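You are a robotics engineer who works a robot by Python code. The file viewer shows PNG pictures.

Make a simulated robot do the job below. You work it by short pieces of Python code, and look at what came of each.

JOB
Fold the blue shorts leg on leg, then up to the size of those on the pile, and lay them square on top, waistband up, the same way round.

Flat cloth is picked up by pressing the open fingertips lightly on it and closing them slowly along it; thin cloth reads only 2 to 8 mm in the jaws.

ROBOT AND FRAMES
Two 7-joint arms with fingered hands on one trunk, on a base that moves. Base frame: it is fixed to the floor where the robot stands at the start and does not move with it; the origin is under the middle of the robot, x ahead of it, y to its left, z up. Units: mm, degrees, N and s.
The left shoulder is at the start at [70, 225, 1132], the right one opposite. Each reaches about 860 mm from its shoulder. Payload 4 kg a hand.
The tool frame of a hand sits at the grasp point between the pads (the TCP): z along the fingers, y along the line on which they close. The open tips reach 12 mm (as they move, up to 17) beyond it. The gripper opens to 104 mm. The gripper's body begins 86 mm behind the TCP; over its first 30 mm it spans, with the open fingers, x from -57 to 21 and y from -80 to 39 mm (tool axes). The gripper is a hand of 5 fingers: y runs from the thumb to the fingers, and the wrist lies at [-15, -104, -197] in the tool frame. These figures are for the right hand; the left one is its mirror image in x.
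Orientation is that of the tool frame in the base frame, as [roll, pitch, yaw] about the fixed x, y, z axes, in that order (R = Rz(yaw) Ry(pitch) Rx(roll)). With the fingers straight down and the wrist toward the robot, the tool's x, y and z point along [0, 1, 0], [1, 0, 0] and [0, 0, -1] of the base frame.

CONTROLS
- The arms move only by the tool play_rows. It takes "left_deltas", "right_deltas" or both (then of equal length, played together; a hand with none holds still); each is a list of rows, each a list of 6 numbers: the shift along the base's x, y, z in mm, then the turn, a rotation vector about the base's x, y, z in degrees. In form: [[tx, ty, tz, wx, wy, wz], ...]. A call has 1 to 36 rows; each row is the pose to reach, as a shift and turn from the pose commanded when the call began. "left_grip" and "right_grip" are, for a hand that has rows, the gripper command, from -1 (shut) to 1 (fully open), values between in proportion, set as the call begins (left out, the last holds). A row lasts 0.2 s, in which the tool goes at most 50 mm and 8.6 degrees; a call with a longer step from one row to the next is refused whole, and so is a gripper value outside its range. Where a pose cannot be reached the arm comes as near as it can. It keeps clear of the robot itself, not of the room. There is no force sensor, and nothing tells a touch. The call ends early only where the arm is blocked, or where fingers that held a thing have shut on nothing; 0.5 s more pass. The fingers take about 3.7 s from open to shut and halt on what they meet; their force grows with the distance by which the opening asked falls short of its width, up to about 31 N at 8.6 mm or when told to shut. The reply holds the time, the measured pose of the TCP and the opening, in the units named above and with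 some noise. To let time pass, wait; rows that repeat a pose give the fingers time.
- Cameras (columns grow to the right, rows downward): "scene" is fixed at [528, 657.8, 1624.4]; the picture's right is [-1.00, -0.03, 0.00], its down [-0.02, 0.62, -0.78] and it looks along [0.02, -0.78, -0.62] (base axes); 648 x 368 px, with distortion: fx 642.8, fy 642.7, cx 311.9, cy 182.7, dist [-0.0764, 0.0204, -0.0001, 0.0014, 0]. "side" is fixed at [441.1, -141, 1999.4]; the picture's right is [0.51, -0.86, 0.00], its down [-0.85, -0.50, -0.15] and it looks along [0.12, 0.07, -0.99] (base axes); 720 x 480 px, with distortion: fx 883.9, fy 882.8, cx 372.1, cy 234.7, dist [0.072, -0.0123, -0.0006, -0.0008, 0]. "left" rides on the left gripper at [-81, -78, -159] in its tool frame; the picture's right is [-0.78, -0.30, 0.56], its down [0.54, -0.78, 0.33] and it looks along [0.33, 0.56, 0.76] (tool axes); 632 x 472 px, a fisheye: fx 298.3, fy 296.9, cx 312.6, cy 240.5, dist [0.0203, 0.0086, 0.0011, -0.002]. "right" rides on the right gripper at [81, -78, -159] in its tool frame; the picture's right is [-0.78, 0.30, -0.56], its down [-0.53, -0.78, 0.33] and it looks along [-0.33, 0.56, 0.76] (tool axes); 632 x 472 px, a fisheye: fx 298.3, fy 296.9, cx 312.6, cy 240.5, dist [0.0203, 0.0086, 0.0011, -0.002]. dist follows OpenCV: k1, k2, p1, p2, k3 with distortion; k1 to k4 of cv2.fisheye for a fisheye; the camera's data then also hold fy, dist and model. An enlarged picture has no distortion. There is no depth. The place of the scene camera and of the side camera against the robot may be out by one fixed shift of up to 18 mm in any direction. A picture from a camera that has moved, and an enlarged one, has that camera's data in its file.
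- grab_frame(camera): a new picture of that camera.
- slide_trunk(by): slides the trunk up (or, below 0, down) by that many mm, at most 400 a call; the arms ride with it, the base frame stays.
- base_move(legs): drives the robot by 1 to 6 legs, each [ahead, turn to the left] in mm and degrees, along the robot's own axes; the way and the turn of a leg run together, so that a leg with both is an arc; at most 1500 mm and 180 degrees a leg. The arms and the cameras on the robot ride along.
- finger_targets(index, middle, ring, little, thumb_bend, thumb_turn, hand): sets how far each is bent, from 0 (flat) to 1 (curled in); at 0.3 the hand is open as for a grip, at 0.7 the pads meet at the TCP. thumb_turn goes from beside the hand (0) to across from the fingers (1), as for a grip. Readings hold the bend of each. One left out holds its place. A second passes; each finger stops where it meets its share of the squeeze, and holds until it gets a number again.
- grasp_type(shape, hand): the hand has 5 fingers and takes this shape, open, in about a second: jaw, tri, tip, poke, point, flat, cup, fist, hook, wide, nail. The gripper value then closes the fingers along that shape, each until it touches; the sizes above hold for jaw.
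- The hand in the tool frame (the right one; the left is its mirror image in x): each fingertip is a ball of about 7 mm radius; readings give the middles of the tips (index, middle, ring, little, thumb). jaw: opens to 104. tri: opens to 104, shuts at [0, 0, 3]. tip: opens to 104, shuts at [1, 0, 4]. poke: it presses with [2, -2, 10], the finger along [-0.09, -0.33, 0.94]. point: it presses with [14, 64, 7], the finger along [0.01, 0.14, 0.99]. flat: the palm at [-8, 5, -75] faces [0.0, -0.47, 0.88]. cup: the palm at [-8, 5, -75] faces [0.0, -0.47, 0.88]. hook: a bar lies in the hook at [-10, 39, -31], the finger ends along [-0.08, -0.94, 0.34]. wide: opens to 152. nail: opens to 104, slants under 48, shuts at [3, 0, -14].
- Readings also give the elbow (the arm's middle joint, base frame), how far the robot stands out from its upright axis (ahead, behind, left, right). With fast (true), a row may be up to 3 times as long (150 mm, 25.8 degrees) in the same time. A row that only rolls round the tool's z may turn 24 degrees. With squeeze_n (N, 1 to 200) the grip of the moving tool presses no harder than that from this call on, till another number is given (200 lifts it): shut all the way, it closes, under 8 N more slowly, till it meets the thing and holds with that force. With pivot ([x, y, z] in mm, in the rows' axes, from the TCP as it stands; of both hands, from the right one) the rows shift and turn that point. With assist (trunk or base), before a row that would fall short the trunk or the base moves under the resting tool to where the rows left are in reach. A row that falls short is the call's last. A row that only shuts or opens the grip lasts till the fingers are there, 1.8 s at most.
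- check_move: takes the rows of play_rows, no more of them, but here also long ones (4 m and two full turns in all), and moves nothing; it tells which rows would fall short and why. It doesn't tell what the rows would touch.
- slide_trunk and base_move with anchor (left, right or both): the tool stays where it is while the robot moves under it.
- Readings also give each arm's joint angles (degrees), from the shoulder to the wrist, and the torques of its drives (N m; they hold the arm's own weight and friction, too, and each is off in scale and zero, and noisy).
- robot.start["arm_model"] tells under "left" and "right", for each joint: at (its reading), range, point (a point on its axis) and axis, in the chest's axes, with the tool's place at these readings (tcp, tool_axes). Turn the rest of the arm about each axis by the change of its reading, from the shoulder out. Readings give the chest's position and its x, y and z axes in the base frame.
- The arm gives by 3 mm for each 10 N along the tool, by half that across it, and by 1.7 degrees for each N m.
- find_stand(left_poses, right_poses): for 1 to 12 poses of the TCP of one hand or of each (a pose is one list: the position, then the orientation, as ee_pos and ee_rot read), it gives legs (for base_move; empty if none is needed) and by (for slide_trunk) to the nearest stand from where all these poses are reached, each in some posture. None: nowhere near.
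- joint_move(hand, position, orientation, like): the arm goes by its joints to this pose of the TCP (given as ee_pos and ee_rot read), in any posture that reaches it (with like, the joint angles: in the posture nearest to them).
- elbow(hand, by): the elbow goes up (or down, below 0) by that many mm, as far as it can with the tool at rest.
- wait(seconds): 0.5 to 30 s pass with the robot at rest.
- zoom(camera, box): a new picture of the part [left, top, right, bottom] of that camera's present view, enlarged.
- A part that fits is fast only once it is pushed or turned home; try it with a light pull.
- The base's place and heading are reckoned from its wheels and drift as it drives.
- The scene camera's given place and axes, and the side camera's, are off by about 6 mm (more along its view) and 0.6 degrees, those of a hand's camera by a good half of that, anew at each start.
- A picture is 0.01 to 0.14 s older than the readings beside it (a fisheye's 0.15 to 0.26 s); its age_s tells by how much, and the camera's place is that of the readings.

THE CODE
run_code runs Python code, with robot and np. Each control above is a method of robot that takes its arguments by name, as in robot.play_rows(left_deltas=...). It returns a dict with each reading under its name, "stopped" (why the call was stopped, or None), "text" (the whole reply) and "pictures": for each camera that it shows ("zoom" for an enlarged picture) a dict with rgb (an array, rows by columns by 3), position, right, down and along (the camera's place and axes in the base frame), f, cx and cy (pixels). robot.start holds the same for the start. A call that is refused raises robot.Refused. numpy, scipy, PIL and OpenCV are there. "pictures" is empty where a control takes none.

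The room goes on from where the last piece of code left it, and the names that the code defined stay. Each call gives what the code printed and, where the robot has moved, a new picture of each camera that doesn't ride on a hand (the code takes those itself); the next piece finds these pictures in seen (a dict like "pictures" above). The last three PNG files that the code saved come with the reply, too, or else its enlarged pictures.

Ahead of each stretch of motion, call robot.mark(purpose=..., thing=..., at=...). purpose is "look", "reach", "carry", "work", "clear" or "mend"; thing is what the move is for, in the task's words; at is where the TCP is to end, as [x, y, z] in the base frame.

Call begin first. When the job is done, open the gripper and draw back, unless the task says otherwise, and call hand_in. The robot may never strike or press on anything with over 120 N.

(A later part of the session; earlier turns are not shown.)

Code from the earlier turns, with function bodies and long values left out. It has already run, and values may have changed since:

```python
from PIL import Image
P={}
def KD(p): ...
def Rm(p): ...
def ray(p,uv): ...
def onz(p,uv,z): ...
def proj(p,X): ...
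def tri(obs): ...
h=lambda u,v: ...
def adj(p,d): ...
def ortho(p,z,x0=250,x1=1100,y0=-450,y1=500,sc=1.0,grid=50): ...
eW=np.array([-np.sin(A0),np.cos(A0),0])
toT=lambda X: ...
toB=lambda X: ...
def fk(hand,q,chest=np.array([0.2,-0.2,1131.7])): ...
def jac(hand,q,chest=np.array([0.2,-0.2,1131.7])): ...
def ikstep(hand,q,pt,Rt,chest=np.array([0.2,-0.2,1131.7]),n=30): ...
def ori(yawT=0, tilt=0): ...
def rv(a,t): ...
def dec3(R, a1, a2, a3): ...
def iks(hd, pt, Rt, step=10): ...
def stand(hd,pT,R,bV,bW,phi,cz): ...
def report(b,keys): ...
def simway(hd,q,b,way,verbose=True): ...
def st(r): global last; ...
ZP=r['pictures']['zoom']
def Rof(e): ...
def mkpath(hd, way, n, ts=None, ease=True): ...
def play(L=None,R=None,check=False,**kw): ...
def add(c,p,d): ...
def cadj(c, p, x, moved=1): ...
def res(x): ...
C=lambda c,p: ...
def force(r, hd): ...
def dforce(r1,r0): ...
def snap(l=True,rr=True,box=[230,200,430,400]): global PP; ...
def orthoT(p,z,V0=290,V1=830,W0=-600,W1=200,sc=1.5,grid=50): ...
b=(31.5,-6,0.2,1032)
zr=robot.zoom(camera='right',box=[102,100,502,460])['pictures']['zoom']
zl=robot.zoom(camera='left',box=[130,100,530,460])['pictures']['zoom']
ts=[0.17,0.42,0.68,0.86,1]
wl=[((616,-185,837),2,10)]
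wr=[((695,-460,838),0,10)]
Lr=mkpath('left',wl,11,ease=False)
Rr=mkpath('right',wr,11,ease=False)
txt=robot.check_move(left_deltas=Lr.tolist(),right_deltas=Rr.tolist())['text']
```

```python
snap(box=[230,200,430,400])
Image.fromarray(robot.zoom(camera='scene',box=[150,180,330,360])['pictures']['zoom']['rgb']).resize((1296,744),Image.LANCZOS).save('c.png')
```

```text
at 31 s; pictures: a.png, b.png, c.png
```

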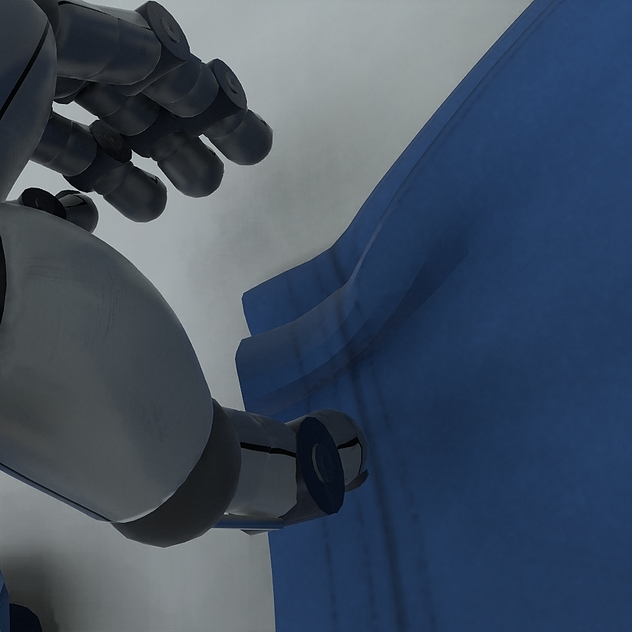

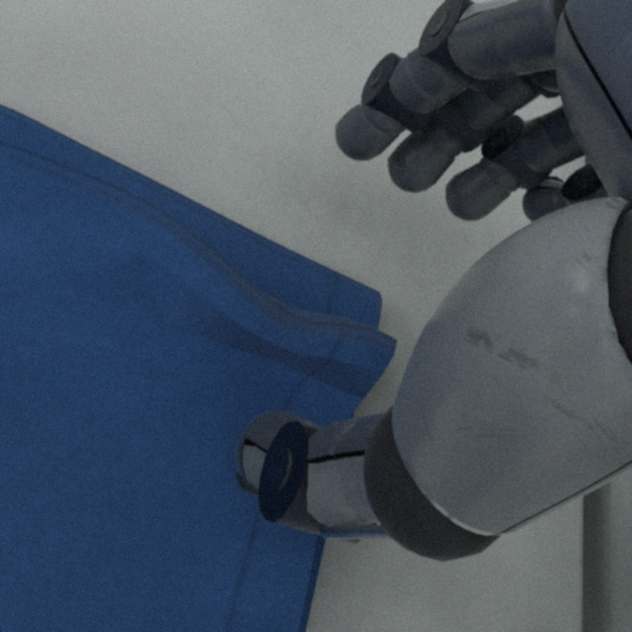

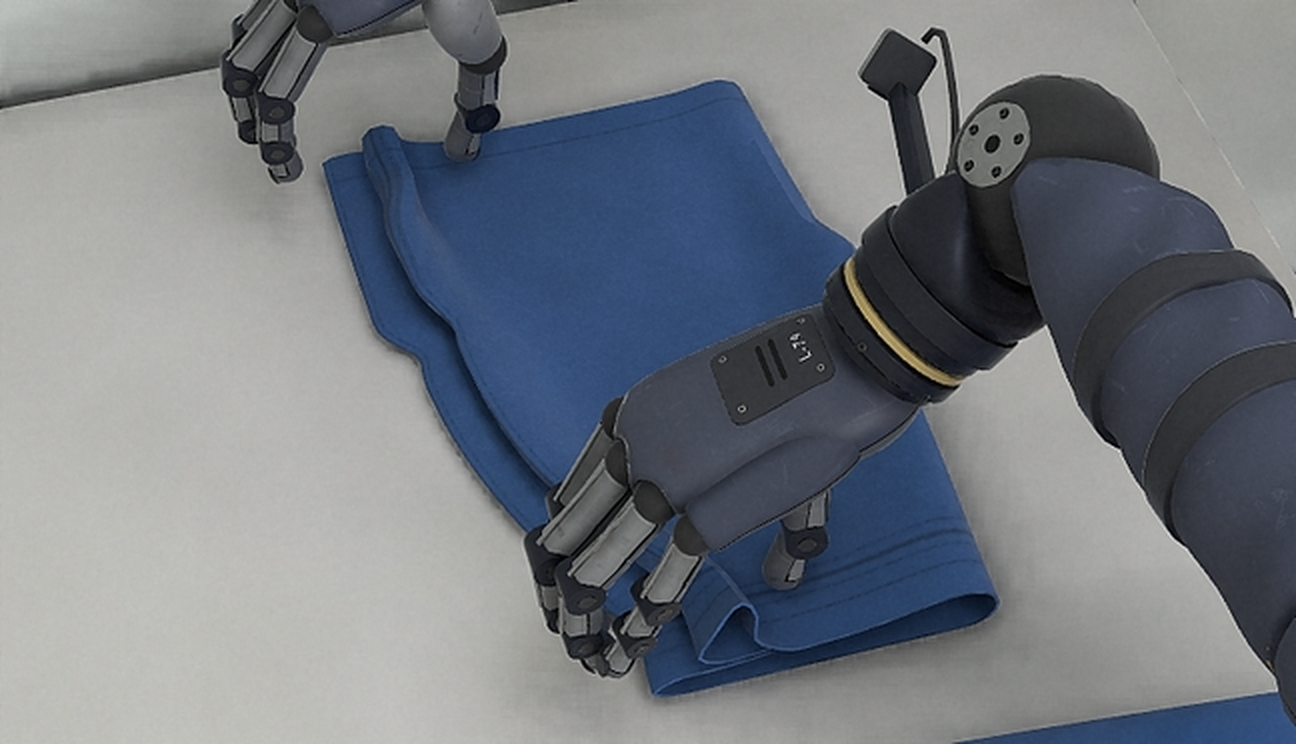

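```python
def thumbway(pts_,yaw,ty=-39):
    out=[]
    for V,W,z,t in pts_:
        R=ori(yaw,t);out.append((toT(toB([V,W,z])-R@np.array([0,ty,3.])),yaw,t))
    return out
robot.mark(purpose='work',thing='ridges at the outer edge of the top leg: smooth them flat',at=toB([745,-464,843]).round().tolist())
wl=thumbway([(588,-185,822,13),(610,-183,821,19),(634,-181,822,25)],2)
wr=thumbway([(668,-463,822,14),(690,-466,821,21),(714,-468,822,29)],0)
Lr=mkpath('left',wl,10,ts=[.25,.6,1]);Rr=mkpath('right',wr,10,ts=[.25,.6,1])
txt=robot.check_move(left_deltas=Lr.tolist(),right_deltas=Rr.tolist())['text'];print(txt[:100])
if txt.startswith('every row'):
    r=play(Lr,Rr)
    snap(box=[180,200,430,450])
    Image.fromarray(robot.zoom(camera='scene',box=[150,180,330,360])['pictures']['zoom']['rgb']).resize((1296,744),Image.LANCZOS).save('c.png')
```

```text
every row is in reach
left fingertips at the last pose, as now bent (base frame): [[726.0, 61.0, 852
t 33.3 stopped None base [32.9, 3.5, 19.7] chest [31.5, 5.1, 1031.6]
left T [ 668.1 -179.9  839.9] [155.2, 0.0, 111.5] gap 62.1 el [417. 130. 998.] q [84.1, -12.2, -93.0, 67.7, 23.2, -81.4, 89.7] tq [22.29, 0.69, 5.24, 1.16, -0.88, 0.1, -0.07]
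right T [ 746.9 -468.5  842.2] [151.2, 0.2, 109.4] gap 61.5 el [ 316. -449. 1155.] q [-55.7, 138.1, 7.3, 76.4, 125.9, 16.8, 12.3] tq [14.48, 5.44, 3.59, -4.92, 0.13, 1.04, -0.03]
err {'left': [0.0, -0.1, -1.3], 'right': [0.2, -0.5, -1.3]}
at 33 s; pictures: scene, side, a.png, b.png, c.png
```

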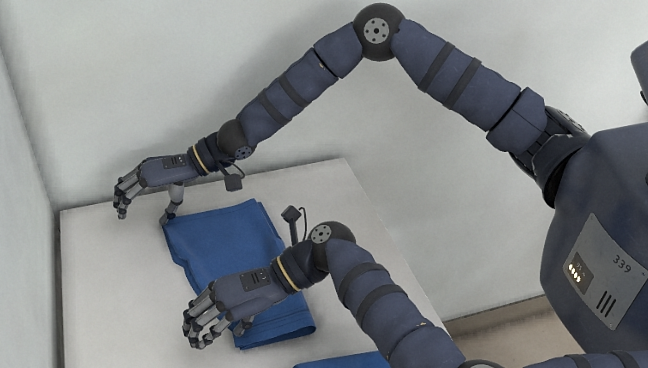

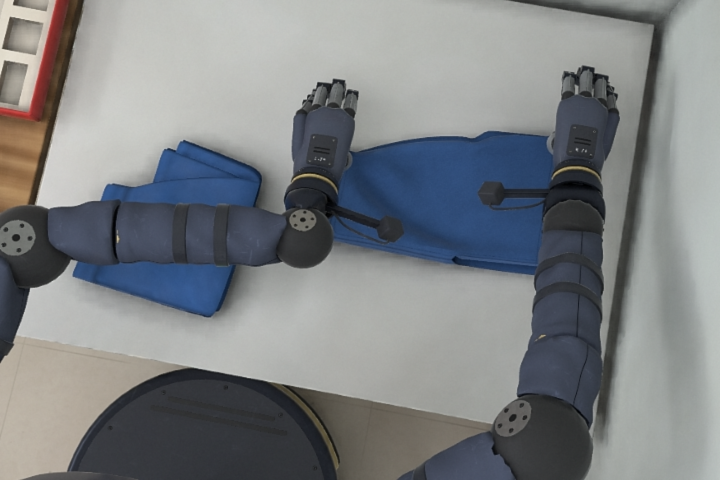

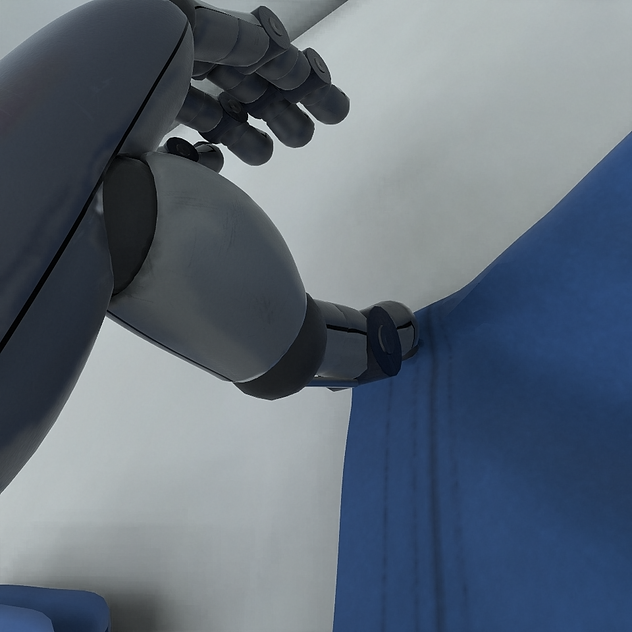

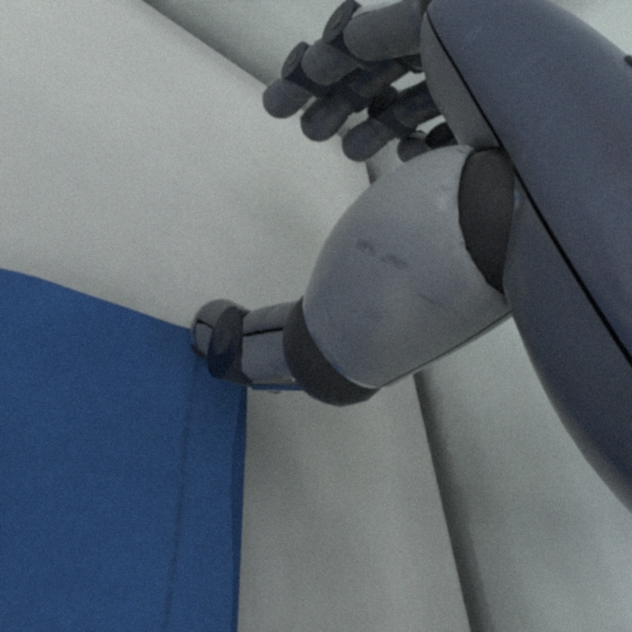

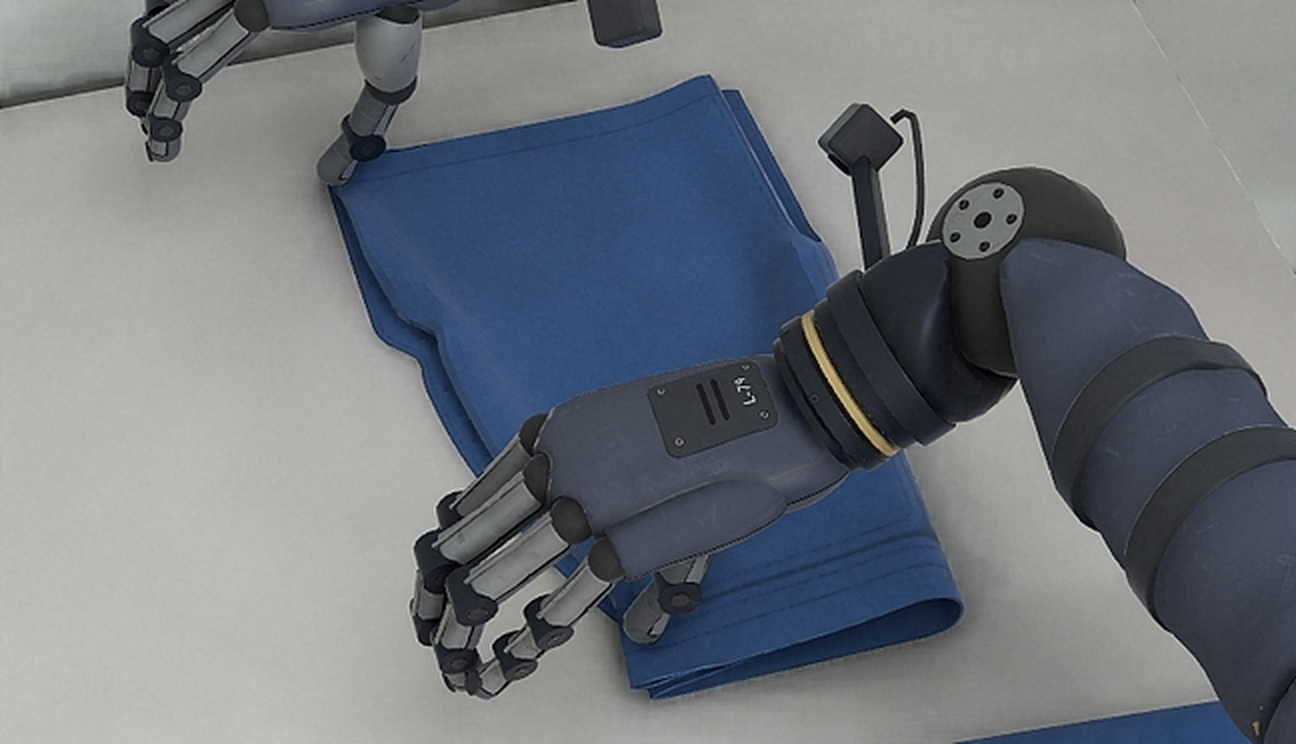

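```python
Image.fromarray(orthoT(C('side',ZP),850,V0=340,V1=640,W0=-120,W1=180,sc=3,grid=25)).save('a.png')
b=(31.5,-6,0.2,1032)
w1=[((660,-178,875),0,22),((620,-170,885),-45,10),((595,-170,860),-90,5),((595,-170,815),-90,5)]
q=simway('left',last['left_joint angles'],b,w1)
for cz in(1032,1180,1250):
    print(cz)
    w2=[((590,-170,815+cz-1032),-90,0),((560,-150,1100),-90,10),((485,80,1200),-96,20),((475,-20,1120),-96,0),((470,-80,1060),-96,0),((480,30,1020),-96,0),((488,100,880),-96,0)]
    simway('left',q,b[:3]+(cz,),w2)
```

```text
left (660, -178, 875) [ 87. -11. -89.  71.  28. -83.  85.] 0.0 el [ 421.  140. 1017.] minW 0 margin 12
left (620, -170, 885) [ 88.   5. -83.  80.  62. -56.  36.] 0.0 el [ 431.  229. 1026.] minW 0 margin 28
left (595, -170, 860) [ 83.  -0. -74.  59.  99. -65. -36.] 0.0 el [429. 198. 997.] minW 0 margin 23
left (595, -170, 815) [ 79.  -0. -75.  59.  97. -62. -38.] 0.0 el [425. 199. 973.] minW 0 margin 23
1032
left (590, -170, 815) [ 81.  -2. -78.  58.  96. -65. -35.] 0.0 el [426. 187. 985.] minW 0 margin 21
left (560, -150, 1100) [103.   0. -62.  57. 109. -79. -27.] 0.0 el [ 419.  205. 1118.] minW 0 margin 23
left (485, 80, 1200) [102.  31. -45.  77. 127. -94. -26.] 0.0 el [ 381.  379. 1106.] minW 0 margin 21
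left (475, -20, 1120) [105.  18. -58.  82. 116. -93. -19.] 0.0 el [ 405.  307. 1125.] minW 0 margin 22
left (470, -80, 1060) [100.  13. -63.  86. 110. -85. -16.] 0.0 el [ 419.  279. 1100.] minW 0 margin 30
left (480, 30, 1020) [ 93.  30. -60.  97. 113. -87. -23.] 0.0 el [ 392.  373. 1056.] minW 0 margin 28
left (488, 100, 880) [ 75.  45. -63. 106. 107. -79. -37.] 0.0 el [340. 441. 979.] minW 0 margin 36
1180
left (590, -170, 963) [ 81.  -2. -78.  58.  96. -65. -35.] 0.0 el [ 426.  187. 1133.] minW 0 margin 21
left (560, -150, 1100) [ 88.   7. -69.  73. 102. -67. -26.] 0.0 el [ 430.  243. 1175.] minW 0 margin 30
left (485, 80, 1200) [ 84.  42. -49.  98. 125. -80. -33.] 0.0 el [ 354.  432. 1164.] minW 0 margin 35
left (475, -20, 1120) [ 90.  26. -65.  99. 107. -80. -20.] 0.0 el [ 405.  348. 1189.] minW 0 margin 35
left (470, -80, 1060) [ 86.  19. -71.  98.  99. -72. -17.] 0.0 el [ 419.  308. 1163.] minW 0 margin 42
left (480, 30, 1020) [ 79.  36. -69. 106. 103. -73. -29.] 0.0 el [ 373.  401. 1134.] minW 0 margin 38
left (488, 100, 880) [ 64.  46. -74. 104.  98. -64. -47.] 0.0 el [ 319.  445. 1077.] minW 0 margin 40
1250
left (590, -170, 1033) [ 81.  -2. -78.  58.  96. -65. -35.] 0.0 el [ 426.  187. 1203.] minW 0 margin 21
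left (560, -150, 1100) [ 81.   9. -72.  76.  98. -61. -29.] 0.0 el [ 427.  251. 1206.] minW 0 margin 32
left (485, 80, 1200) [ 76.  46. -53. 103. 123. -74. -39.] 0.0 el [ 335.  448. 1204.] minW 0 margin 41
left (475, -20, 1120) [ 83.  28. -70. 103. 102. -74. -22.] 0.0 el [ 399.  360. 1222.] minW 0 margin 41
left (470, -80, 1060) [ 79.  20. -76. 100.  93. -67. -19.] 0.0 el [ 412.  315. 1195.] minW 0 margin 43
left (480, 30, 1020) [ 73.  37. -74. 106.  97. -67. -32.] 0.0 el [ 363.  405. 1174.] minW 0 margin 38
left (488, 100, 880) [ 58.  44. -78.  98.  95. -58. -53.] 0.0 el [ 315.  436. 1123.] minW 0 margin 46
at 33 s; pictures: a.png
```

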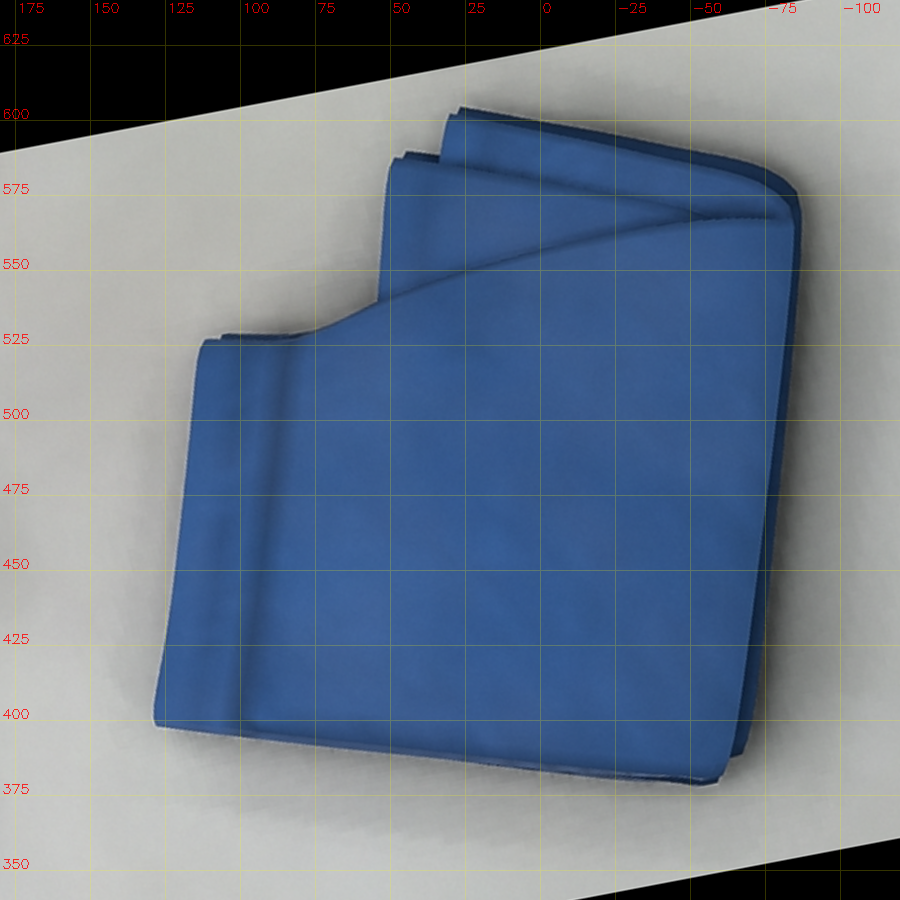

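```python
robot.mark(purpose='reach',thing='waistband of the blue shorts',at=toB([598,-172,815]).round().tolist())
wl=[((662,-180,868),-3,23),((630,-174,885),-45,12),((598,-172,862),-90,5)]
wr=[((740,-467,868),0,27),((710,-455,905),0,22),((680,-445,930),0,18)]
simway('right',last['right_joint angles'],b,wr)
Lr=mkpath('left',wl,19,ts=[.17,.58,1]);Rr=mkpath('right',wr,19,ts=[.17,.58,1])
txt=robot.check_move(left_deltas=Lr.tolist(),right_deltas=Rr.tolist())['text'];print(txt[:100])
if txt.startswith('every row'):
    r=play(Lr,Rr,left_grip=0.0)
    snap(box=[130,100,530,460])
    Image.fromarray(orthoT(C('side',PP['side']),812,V0=420,V1=800,W0=-580,W1=-100,sc=2.4)).save('b.png')
    Image.fromarray(robot.zoom(camera='scene',box=[150,180,330,360])['pictures']['zoom']['rgb']).resize((1296,744),Image.LANCZOS).save('c.png')
```

```text
right (740, -467, 868) [-50. 137.   7.  78. 123.  11.  13.] 0.0 el [ 302. -454. 1171.] minW -454 margin 10
right (710, -455, 905) [-39. 137.   4.  85. 124.   2.  13.] 0.0 el [ 273. -453. 1207.] minW -454 margin 10
right (680, -445, 930) [-31. 138.   1.  90. 124.  -4.  14.] 0.0 el [ 246. -452. 1231.] minW -453 margin 9
every row is in reach
left fingertips at the last pose, as now bent (base frame): [[628.0, -1.0, 860
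t 37.7 stopped None base [32.9, 3.5, 19.7] chest [31.5, 5.0, 1031.7]
left T [ 597.5 -172.5  860.5] [174.9, 0.2, 19.3] gap 51.9 el [429. 194. 998.] q [83.2, -1.0, -73.6, 57.9, 99.5, -65.3, -36.8] tq [24.56, 0.41, 5.22, 2.68, 0.52, 0.85, -0.01]
right T [ 680.2 -444.8  928.6] [162.1, 0.2, 109.2] gap 61.5 el [ 247. -449. 1233.] q [-31.4, 138.6, 0.6, 90.4, 123.4, -4.0, 15.2] tq [11.73, 8.56, 4.63, -5.58, 0.06, 0.81, -0.04]
err {'left': [-0.5, -0.5, -1.5], 'right': [0.2, 0.2, -1.4]}
at 38 s; pictures: scene, side, a.png, b.png, c.png
```

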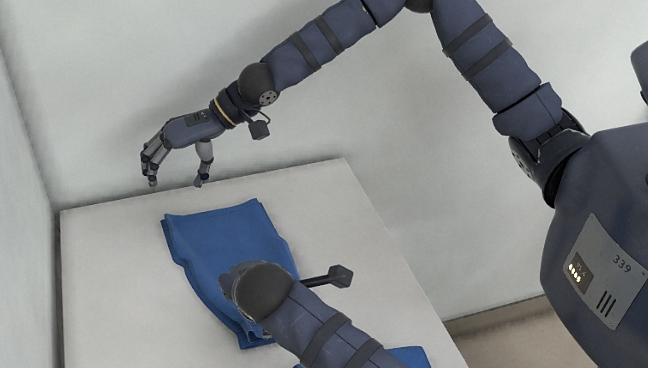

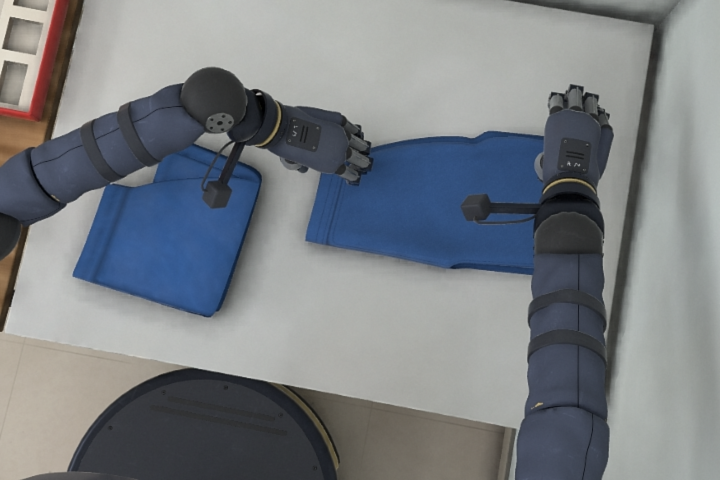

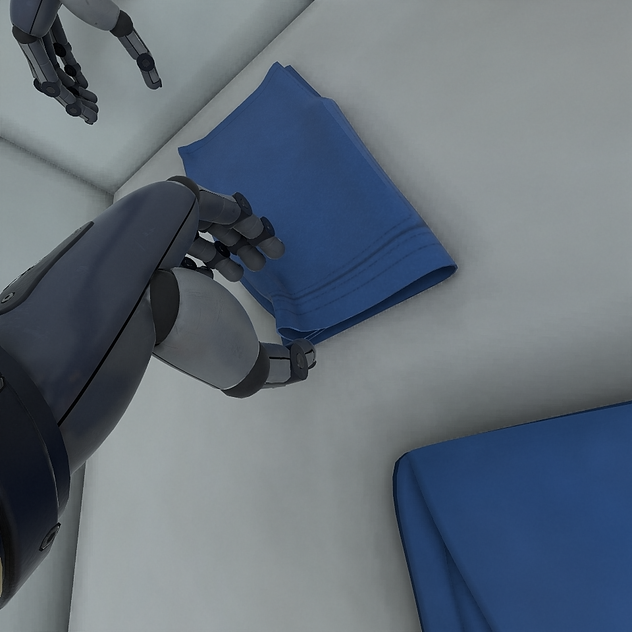

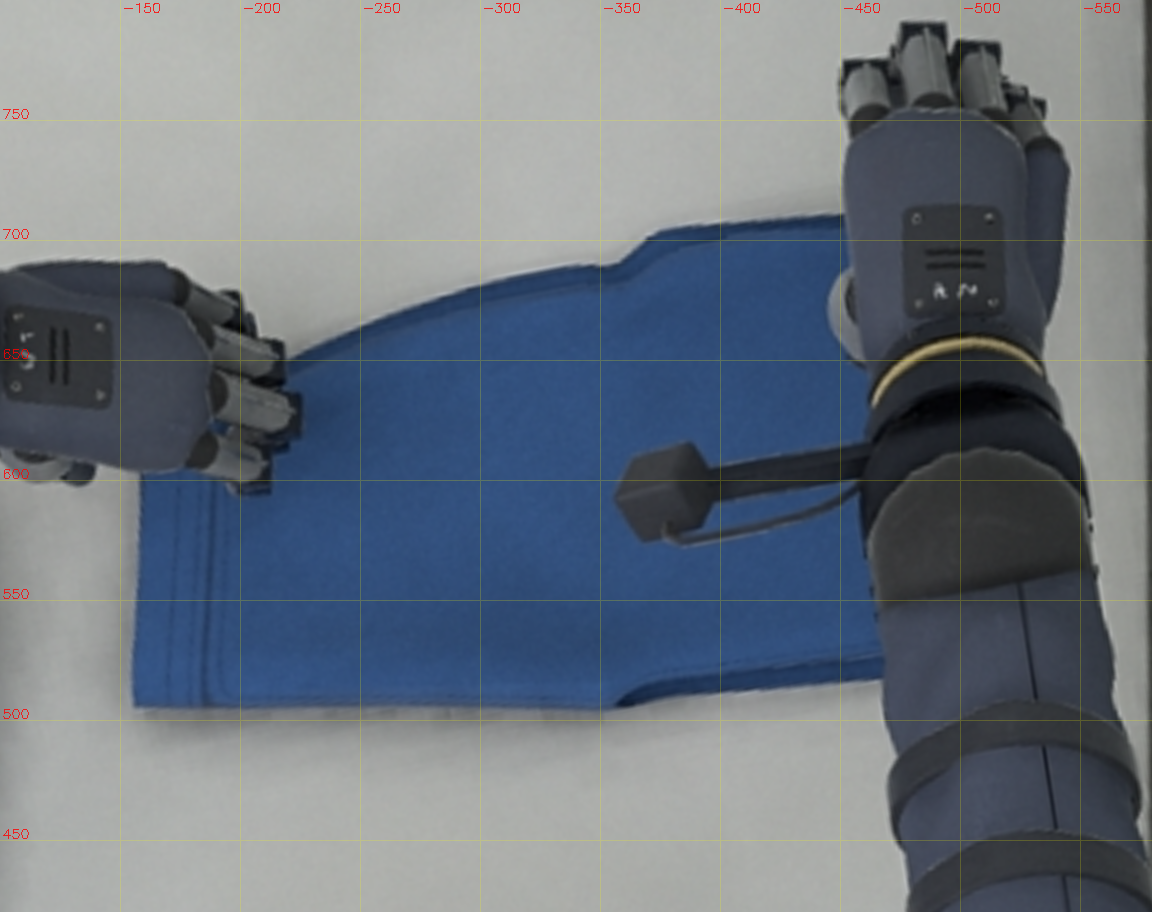

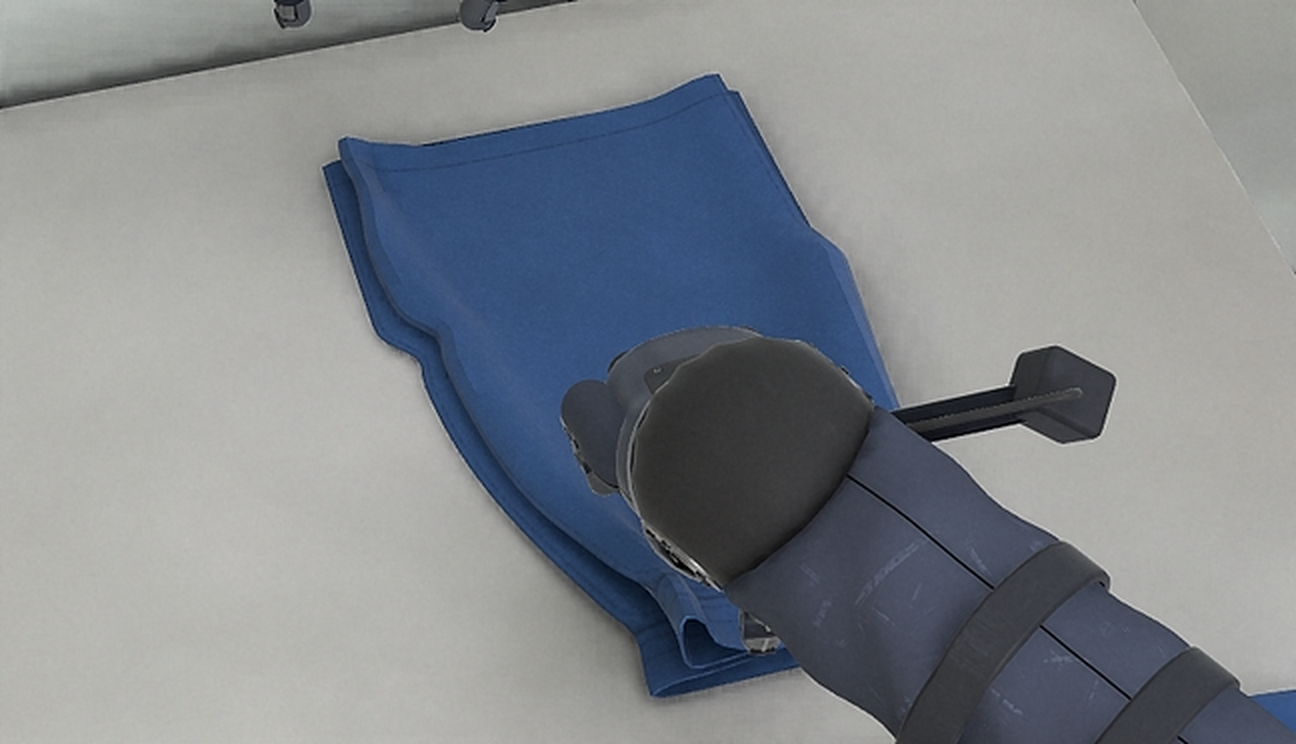

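```python
r0=last
r=play(mkpath('left',[((597,-169,811.5),-90,5)],6));dforce(r,r0);print(r['left_fingertips'])
snap(rr=False,box=[210,180,450,420])
Image.fromarray(robot.zoom(camera='side',box=[270,110,400,250])['pictures']['zoom']['rgb']).save('b.png')
```

```text
t 39.4 stopped None base [32.9, 3.5, 19.7] chest [30.6, 4.9, 1031.9]
left T [ 596.5 -169.2  814.7] [175.0, 0.0, 19.4] gap 51.9 el [426. 198. 971.] q [78.5, -0.3, -74.7, 58.6, 96.9, -62.4, -38.6] tq [18.85, 0.05, 2.74, 3.07, 0.12, 0.15, -0.1]
right T [ 679.6 -444.6  929.2] [162.0, 0.2, 109.2] gap 61.5 el [ 248. -448. 1233.] q [-31.5, 138.6, 0.6, 90.4, 123.5, -3.9, 15.2] tq [11.68, 8.71, 4.31, -5.27, 0.02, 0.94, -0.04]
err {'left': [-0.5, -0.2, 3.2], 'right': [-0.4, 0.4, -0.8]}
left dF [-2.6 -0.9 -8.8] dtq [-5.7 -0.4 -2.5  0.4 -0.4 -0.7 -0.1]
right dF [-0.8  0.1  0. ] dtq [-0.1  0.2 -0.3  0.3 -0.   0.1  0. ]
[[-6.2, 32.5, 4.3], [10.9, 32.7, 3.9], [27.5, 33.4, -0.1], [42.9, 35.1, -11.9], [0.8, -33.7, 2.7]]
at 39 s; pictures: scene, side, a.png, b.png
```

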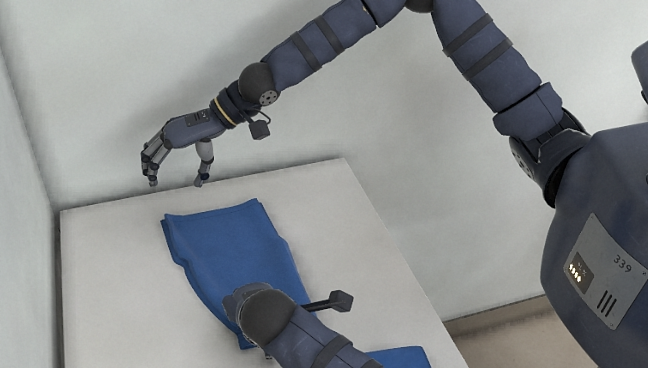

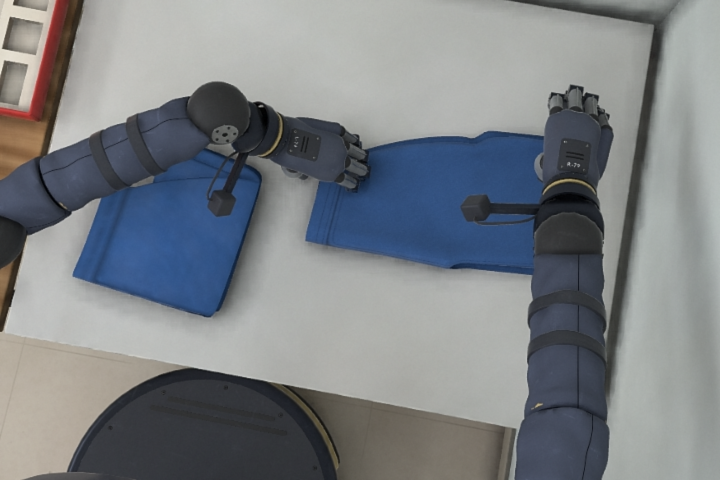

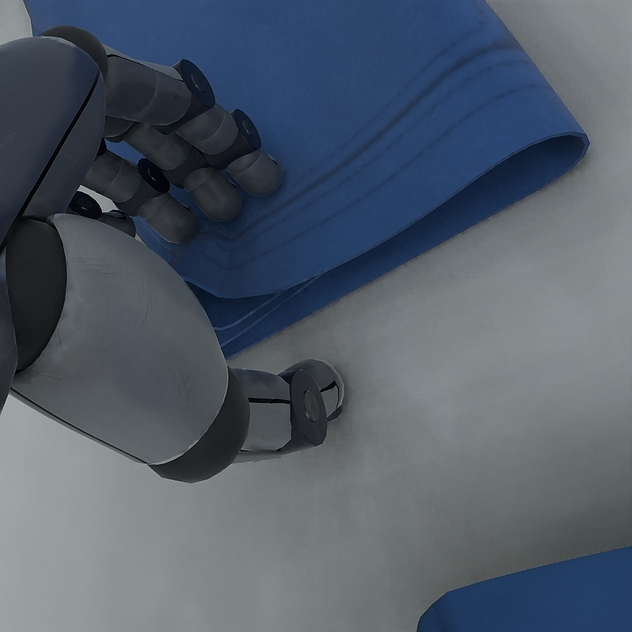

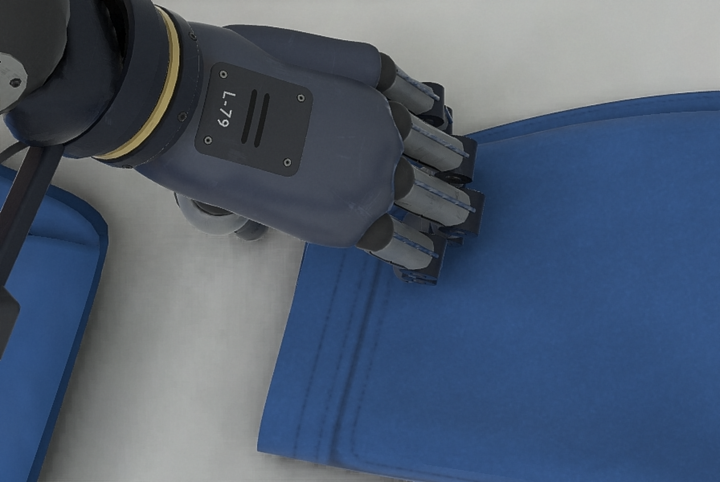

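```python
r1=last
s_=np.minimum(np.arange(1,13)/9,1)[:,None]
Lr=s_*np.r_[-eW*14+[0,0,1],0,0,0]
r=play(Lr,None,left_grip=-1);dforce(r,r1);print(r['left_fingertips'],r['left_bend'])
snap(rr=False,box=[210,180,450,420])
Image.fromarray(robot.zoom(camera='side',box=[270,110,400,250])['pictures']['zoom']['rgb']).save('b.png')
Image.fromarray(robot.zoom(camera='scene',box=[210,300,310,368])['pictures']['zoom']['rgb']).save('c.png')
```

```text
t 42.3 stopped None base [32.9, 3.5, 19.7] chest [30.7, 5.1, 1031.5]
left T [ 596.8 -183.5  814.8] [174.7, -0.2, 19.4] gap 2.4 el [427. 188. 988.] q [81.8, -2.0, -80.8, 56.1, 103.3, -58.5, -39.7] tq [19.74, 1.15, 3.22, 1.53, -0.01, 0.27, -0.15]
right T [ 679.8 -444.3  929.2] [162.1, 0.2, 109.2] gap 61.5 el [ 247. -449. 1232.] q [-31.4, 138.6, 0.7, 90.3, 123.4, -4.0, 15.1] tq [12.26, 8.35, 4.39, -5.28, 0.03, 0.88, -0.05]
err {'left': [-0.2, -0.5, 2.3], 'right': [-0.2, 0.7, -0.8]}
left dF [3.  0.2 0.6] dtq [ 0.9  1.1  0.5 -1.5 -0.1  0.1 -0. ]
right dF [-2.  -0.2  1.3] dtq [ 0.6 -0.4  0.1 -0.   0.  -0.1 -0. ]
[[-6.4, -4.0, 1.7], [8.9, -0.9, 2.7], [27.7, 0.2, 0.5], [43.2, 1.7, -12.0], [-2.3, -18.1, 2.1]] [0.72, 0.72, 0.72, 0.72, 0.6, 1.0]
at 42 s; pictures: scene, side, a.png, b.png, c.png
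```

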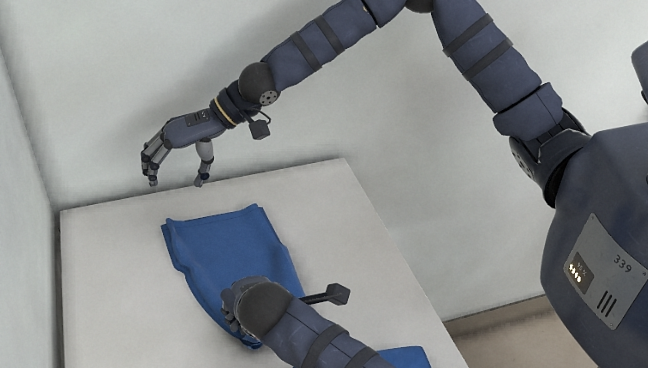

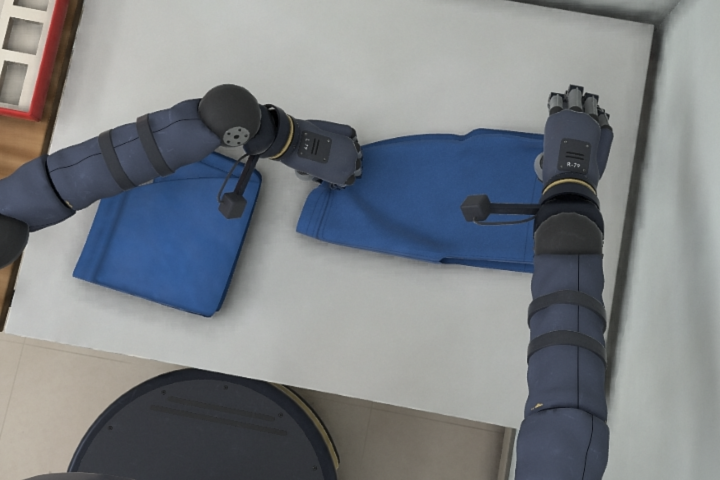

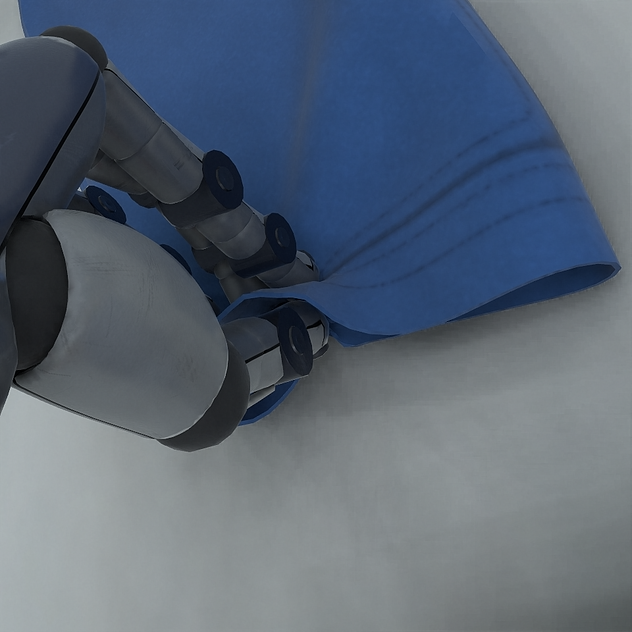

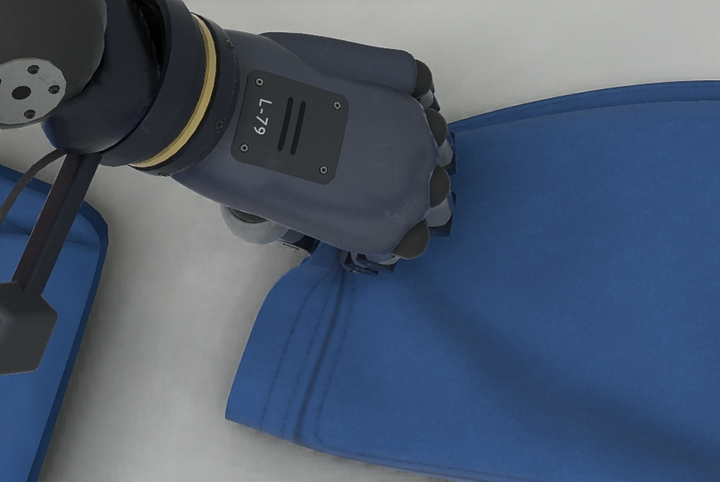

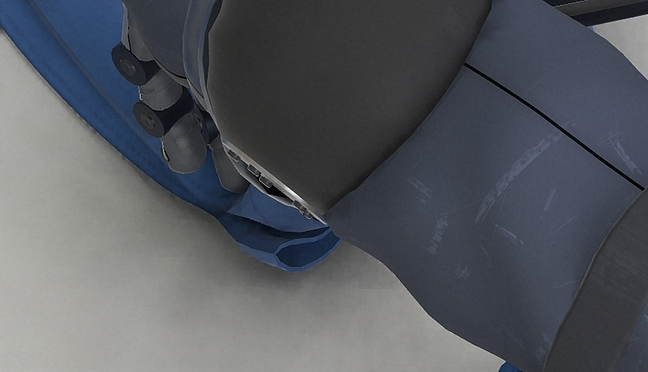

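```python
robot.mark(purpose='work',thing='blue shorts: lift by the waistband to fold the legs under',at=toB([500,-100,1190]).round().tolist())
r=play(mkpath('left',[((590,-186,885),-90,8)],7),None);print(r['left_fingertips'],r['left_bend'])
snap(rr=True,box=[160,130,500,470])
Image.fromarray(robot.zoom(camera='scene',box=[140,190,340,368])['pictures']['zoom']['rgb']).resize((1296,744),Image.LANCZOS).save('c.png')
```

```text
t 44.3 stopped None base [32.9, 3.5, 19.7] chest [31.6, 4.9, 1030.2]
left T [ 589.9 -186.   883.7] [172.2, 0.2, 19.3] gap 0.0 el [ 431.  198. 1020.] q [87.4, -0.4, -78.1, 59.5, 106.5, -61.0, -35.8] tq [24.42, 1.72, 5.79, 2.31, 0.57, 0.76, -0.07]
right T [ 680.4 -444.8  928.7] [162.1, 0.2, 109.2] gap 61.5 el [ 246. -449. 1231.] q [-31.2, 138.5, 0.8, 90.3, 123.4, -4.3, 15.1] tq [11.96, 8.11, 4.45, -5.28, 0.03, 0.91, -0.05]
err {'left': [-0.1, 0.0, -1.3], 'right': [0.4, 0.2, -1.3]}
[[-5.3, -0.5, 2.5], [10.2, -2.2, 2.2], [27.7, 0.2, 0.5], [43.2, 1.7, -12.0], [-1.7, -13.9, 1.6]] [0.72, 0.73, 0.72, 0.72, 0.62, 1.0]
at 44 s; pictures: scene, side, a.png, b.png, c.png
```

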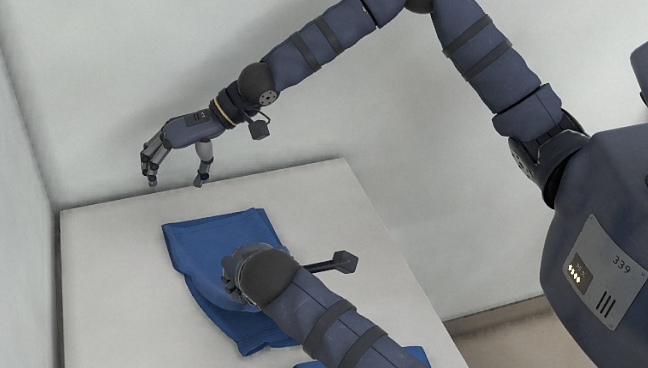

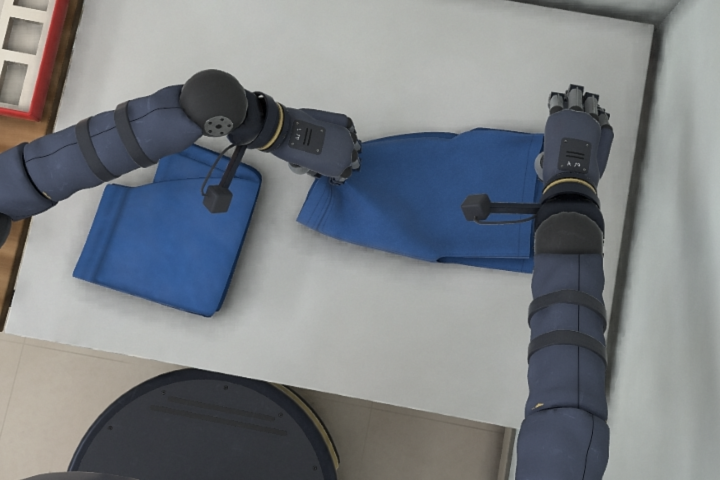

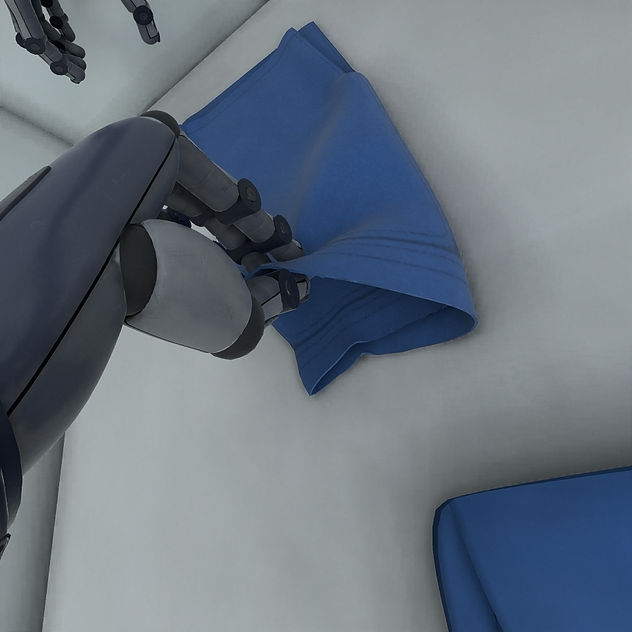

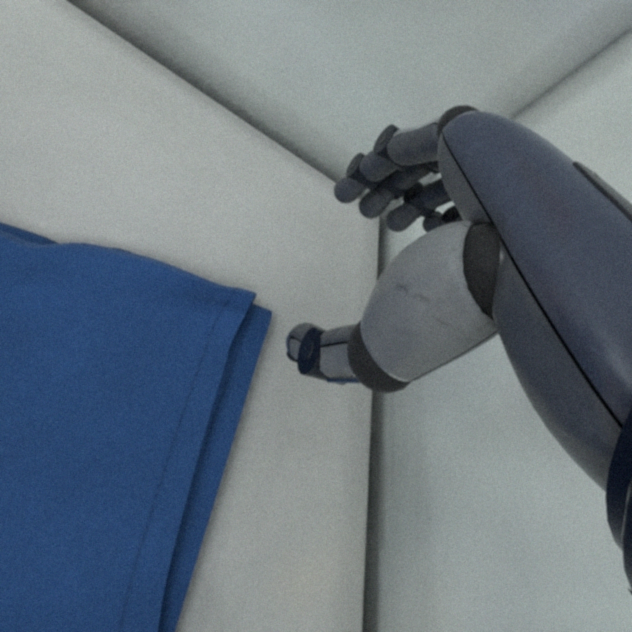

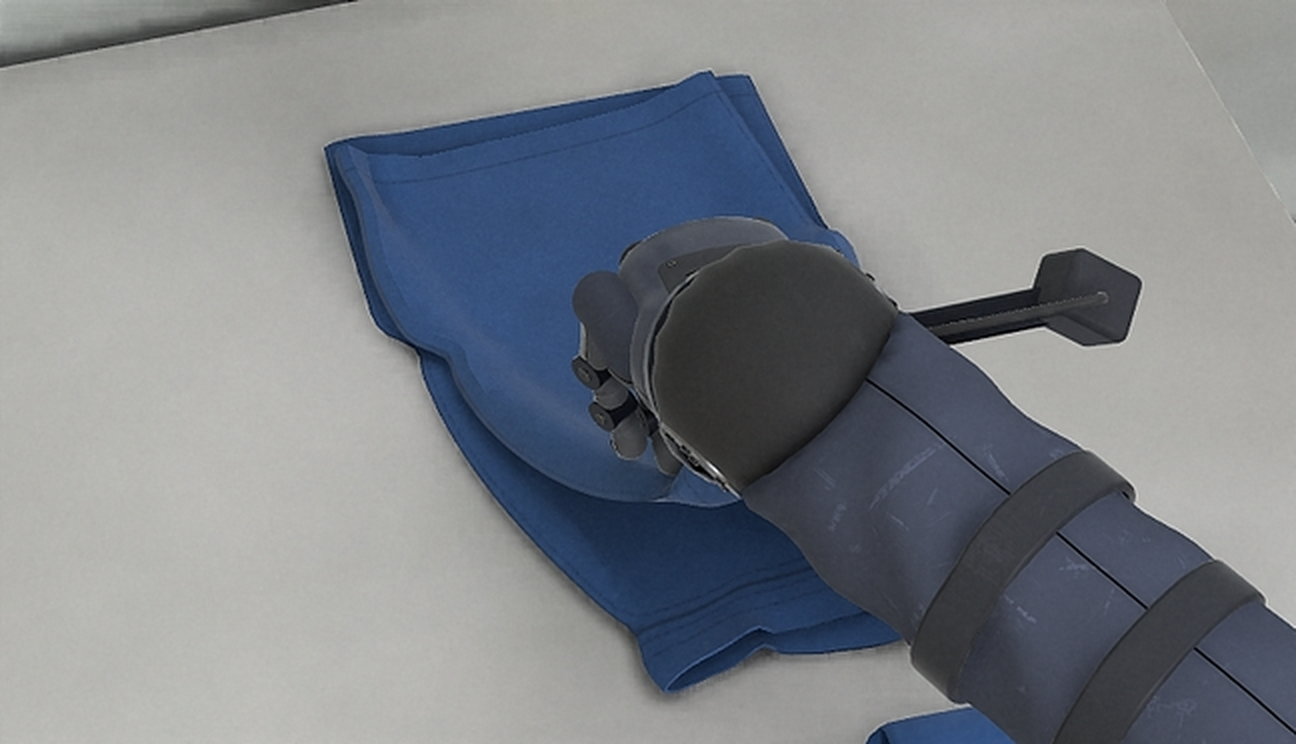

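```python
Image.fromarray(orthoT(C('side',PP['side']),809,V0=420,V1=800,W0=-560,W1=-80,sc=2.4)).save('a.png')
Image.fromarray(orthoT(C('scene',PP['scene']),809,V0=420,V1=800,W0=-560,W1=-80,sc=2.4)).save('b.png')
# torso outline: distance of silhouette rays from the trunk axis
ax0=np.array(last['chest position'])
for uv in[(545,225),(541,260),(542,285),(550,305),(562,318),(555,205)]:
    p=C('scene',PP['scene']);d=ray(p,uv)[0];o=p['position'];t=((ax0-o)[:2]@d[:2])/(d[:2]@d[:2]);X=o+t*d;print(uv,toT(X-ax0*[1,1,0]))
for uv in[(585,215),(584,245),(590,265),(600,283),(612,298)]:
    p=C('scene',P['scene']);d=ray(p,uv)[0];o=p['position'];t=((-o)[:2]@d[:2])/(d[:2]@d[:2]);X=o+t*d;print('start',uv,X)
Image.fromarray(robot.zoom(camera='scene',box=[480,100,648,368])['pictures']['zoom']['rgb']).save('c.png')
```

```text
(545, 225) [ 124.4 -122.2  970.3]
(541, 260) [ 115.  -116.1  896.9]
(542, 285) [ 103.1 -107.8  842.3]
(550, 305) [ 84.8 -93.7 801.1]
(562, 318) [ 65.4 -77.  779.3]
(555, 205) [ 120.4 -119.6 1012.1]
start (585, 215) [132.4 -71.8 990.5]
start (584, 245) [118.7 -67.  932. ]
start (590, 265) [100.5 -59.9 895. ]
start (600, 283) [ 78.1 -49.7 864.5]
start (612, 298) [ 55.3 -37.6 842.6]
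at 44 s; pictures: a.png, b.png, c.png
```

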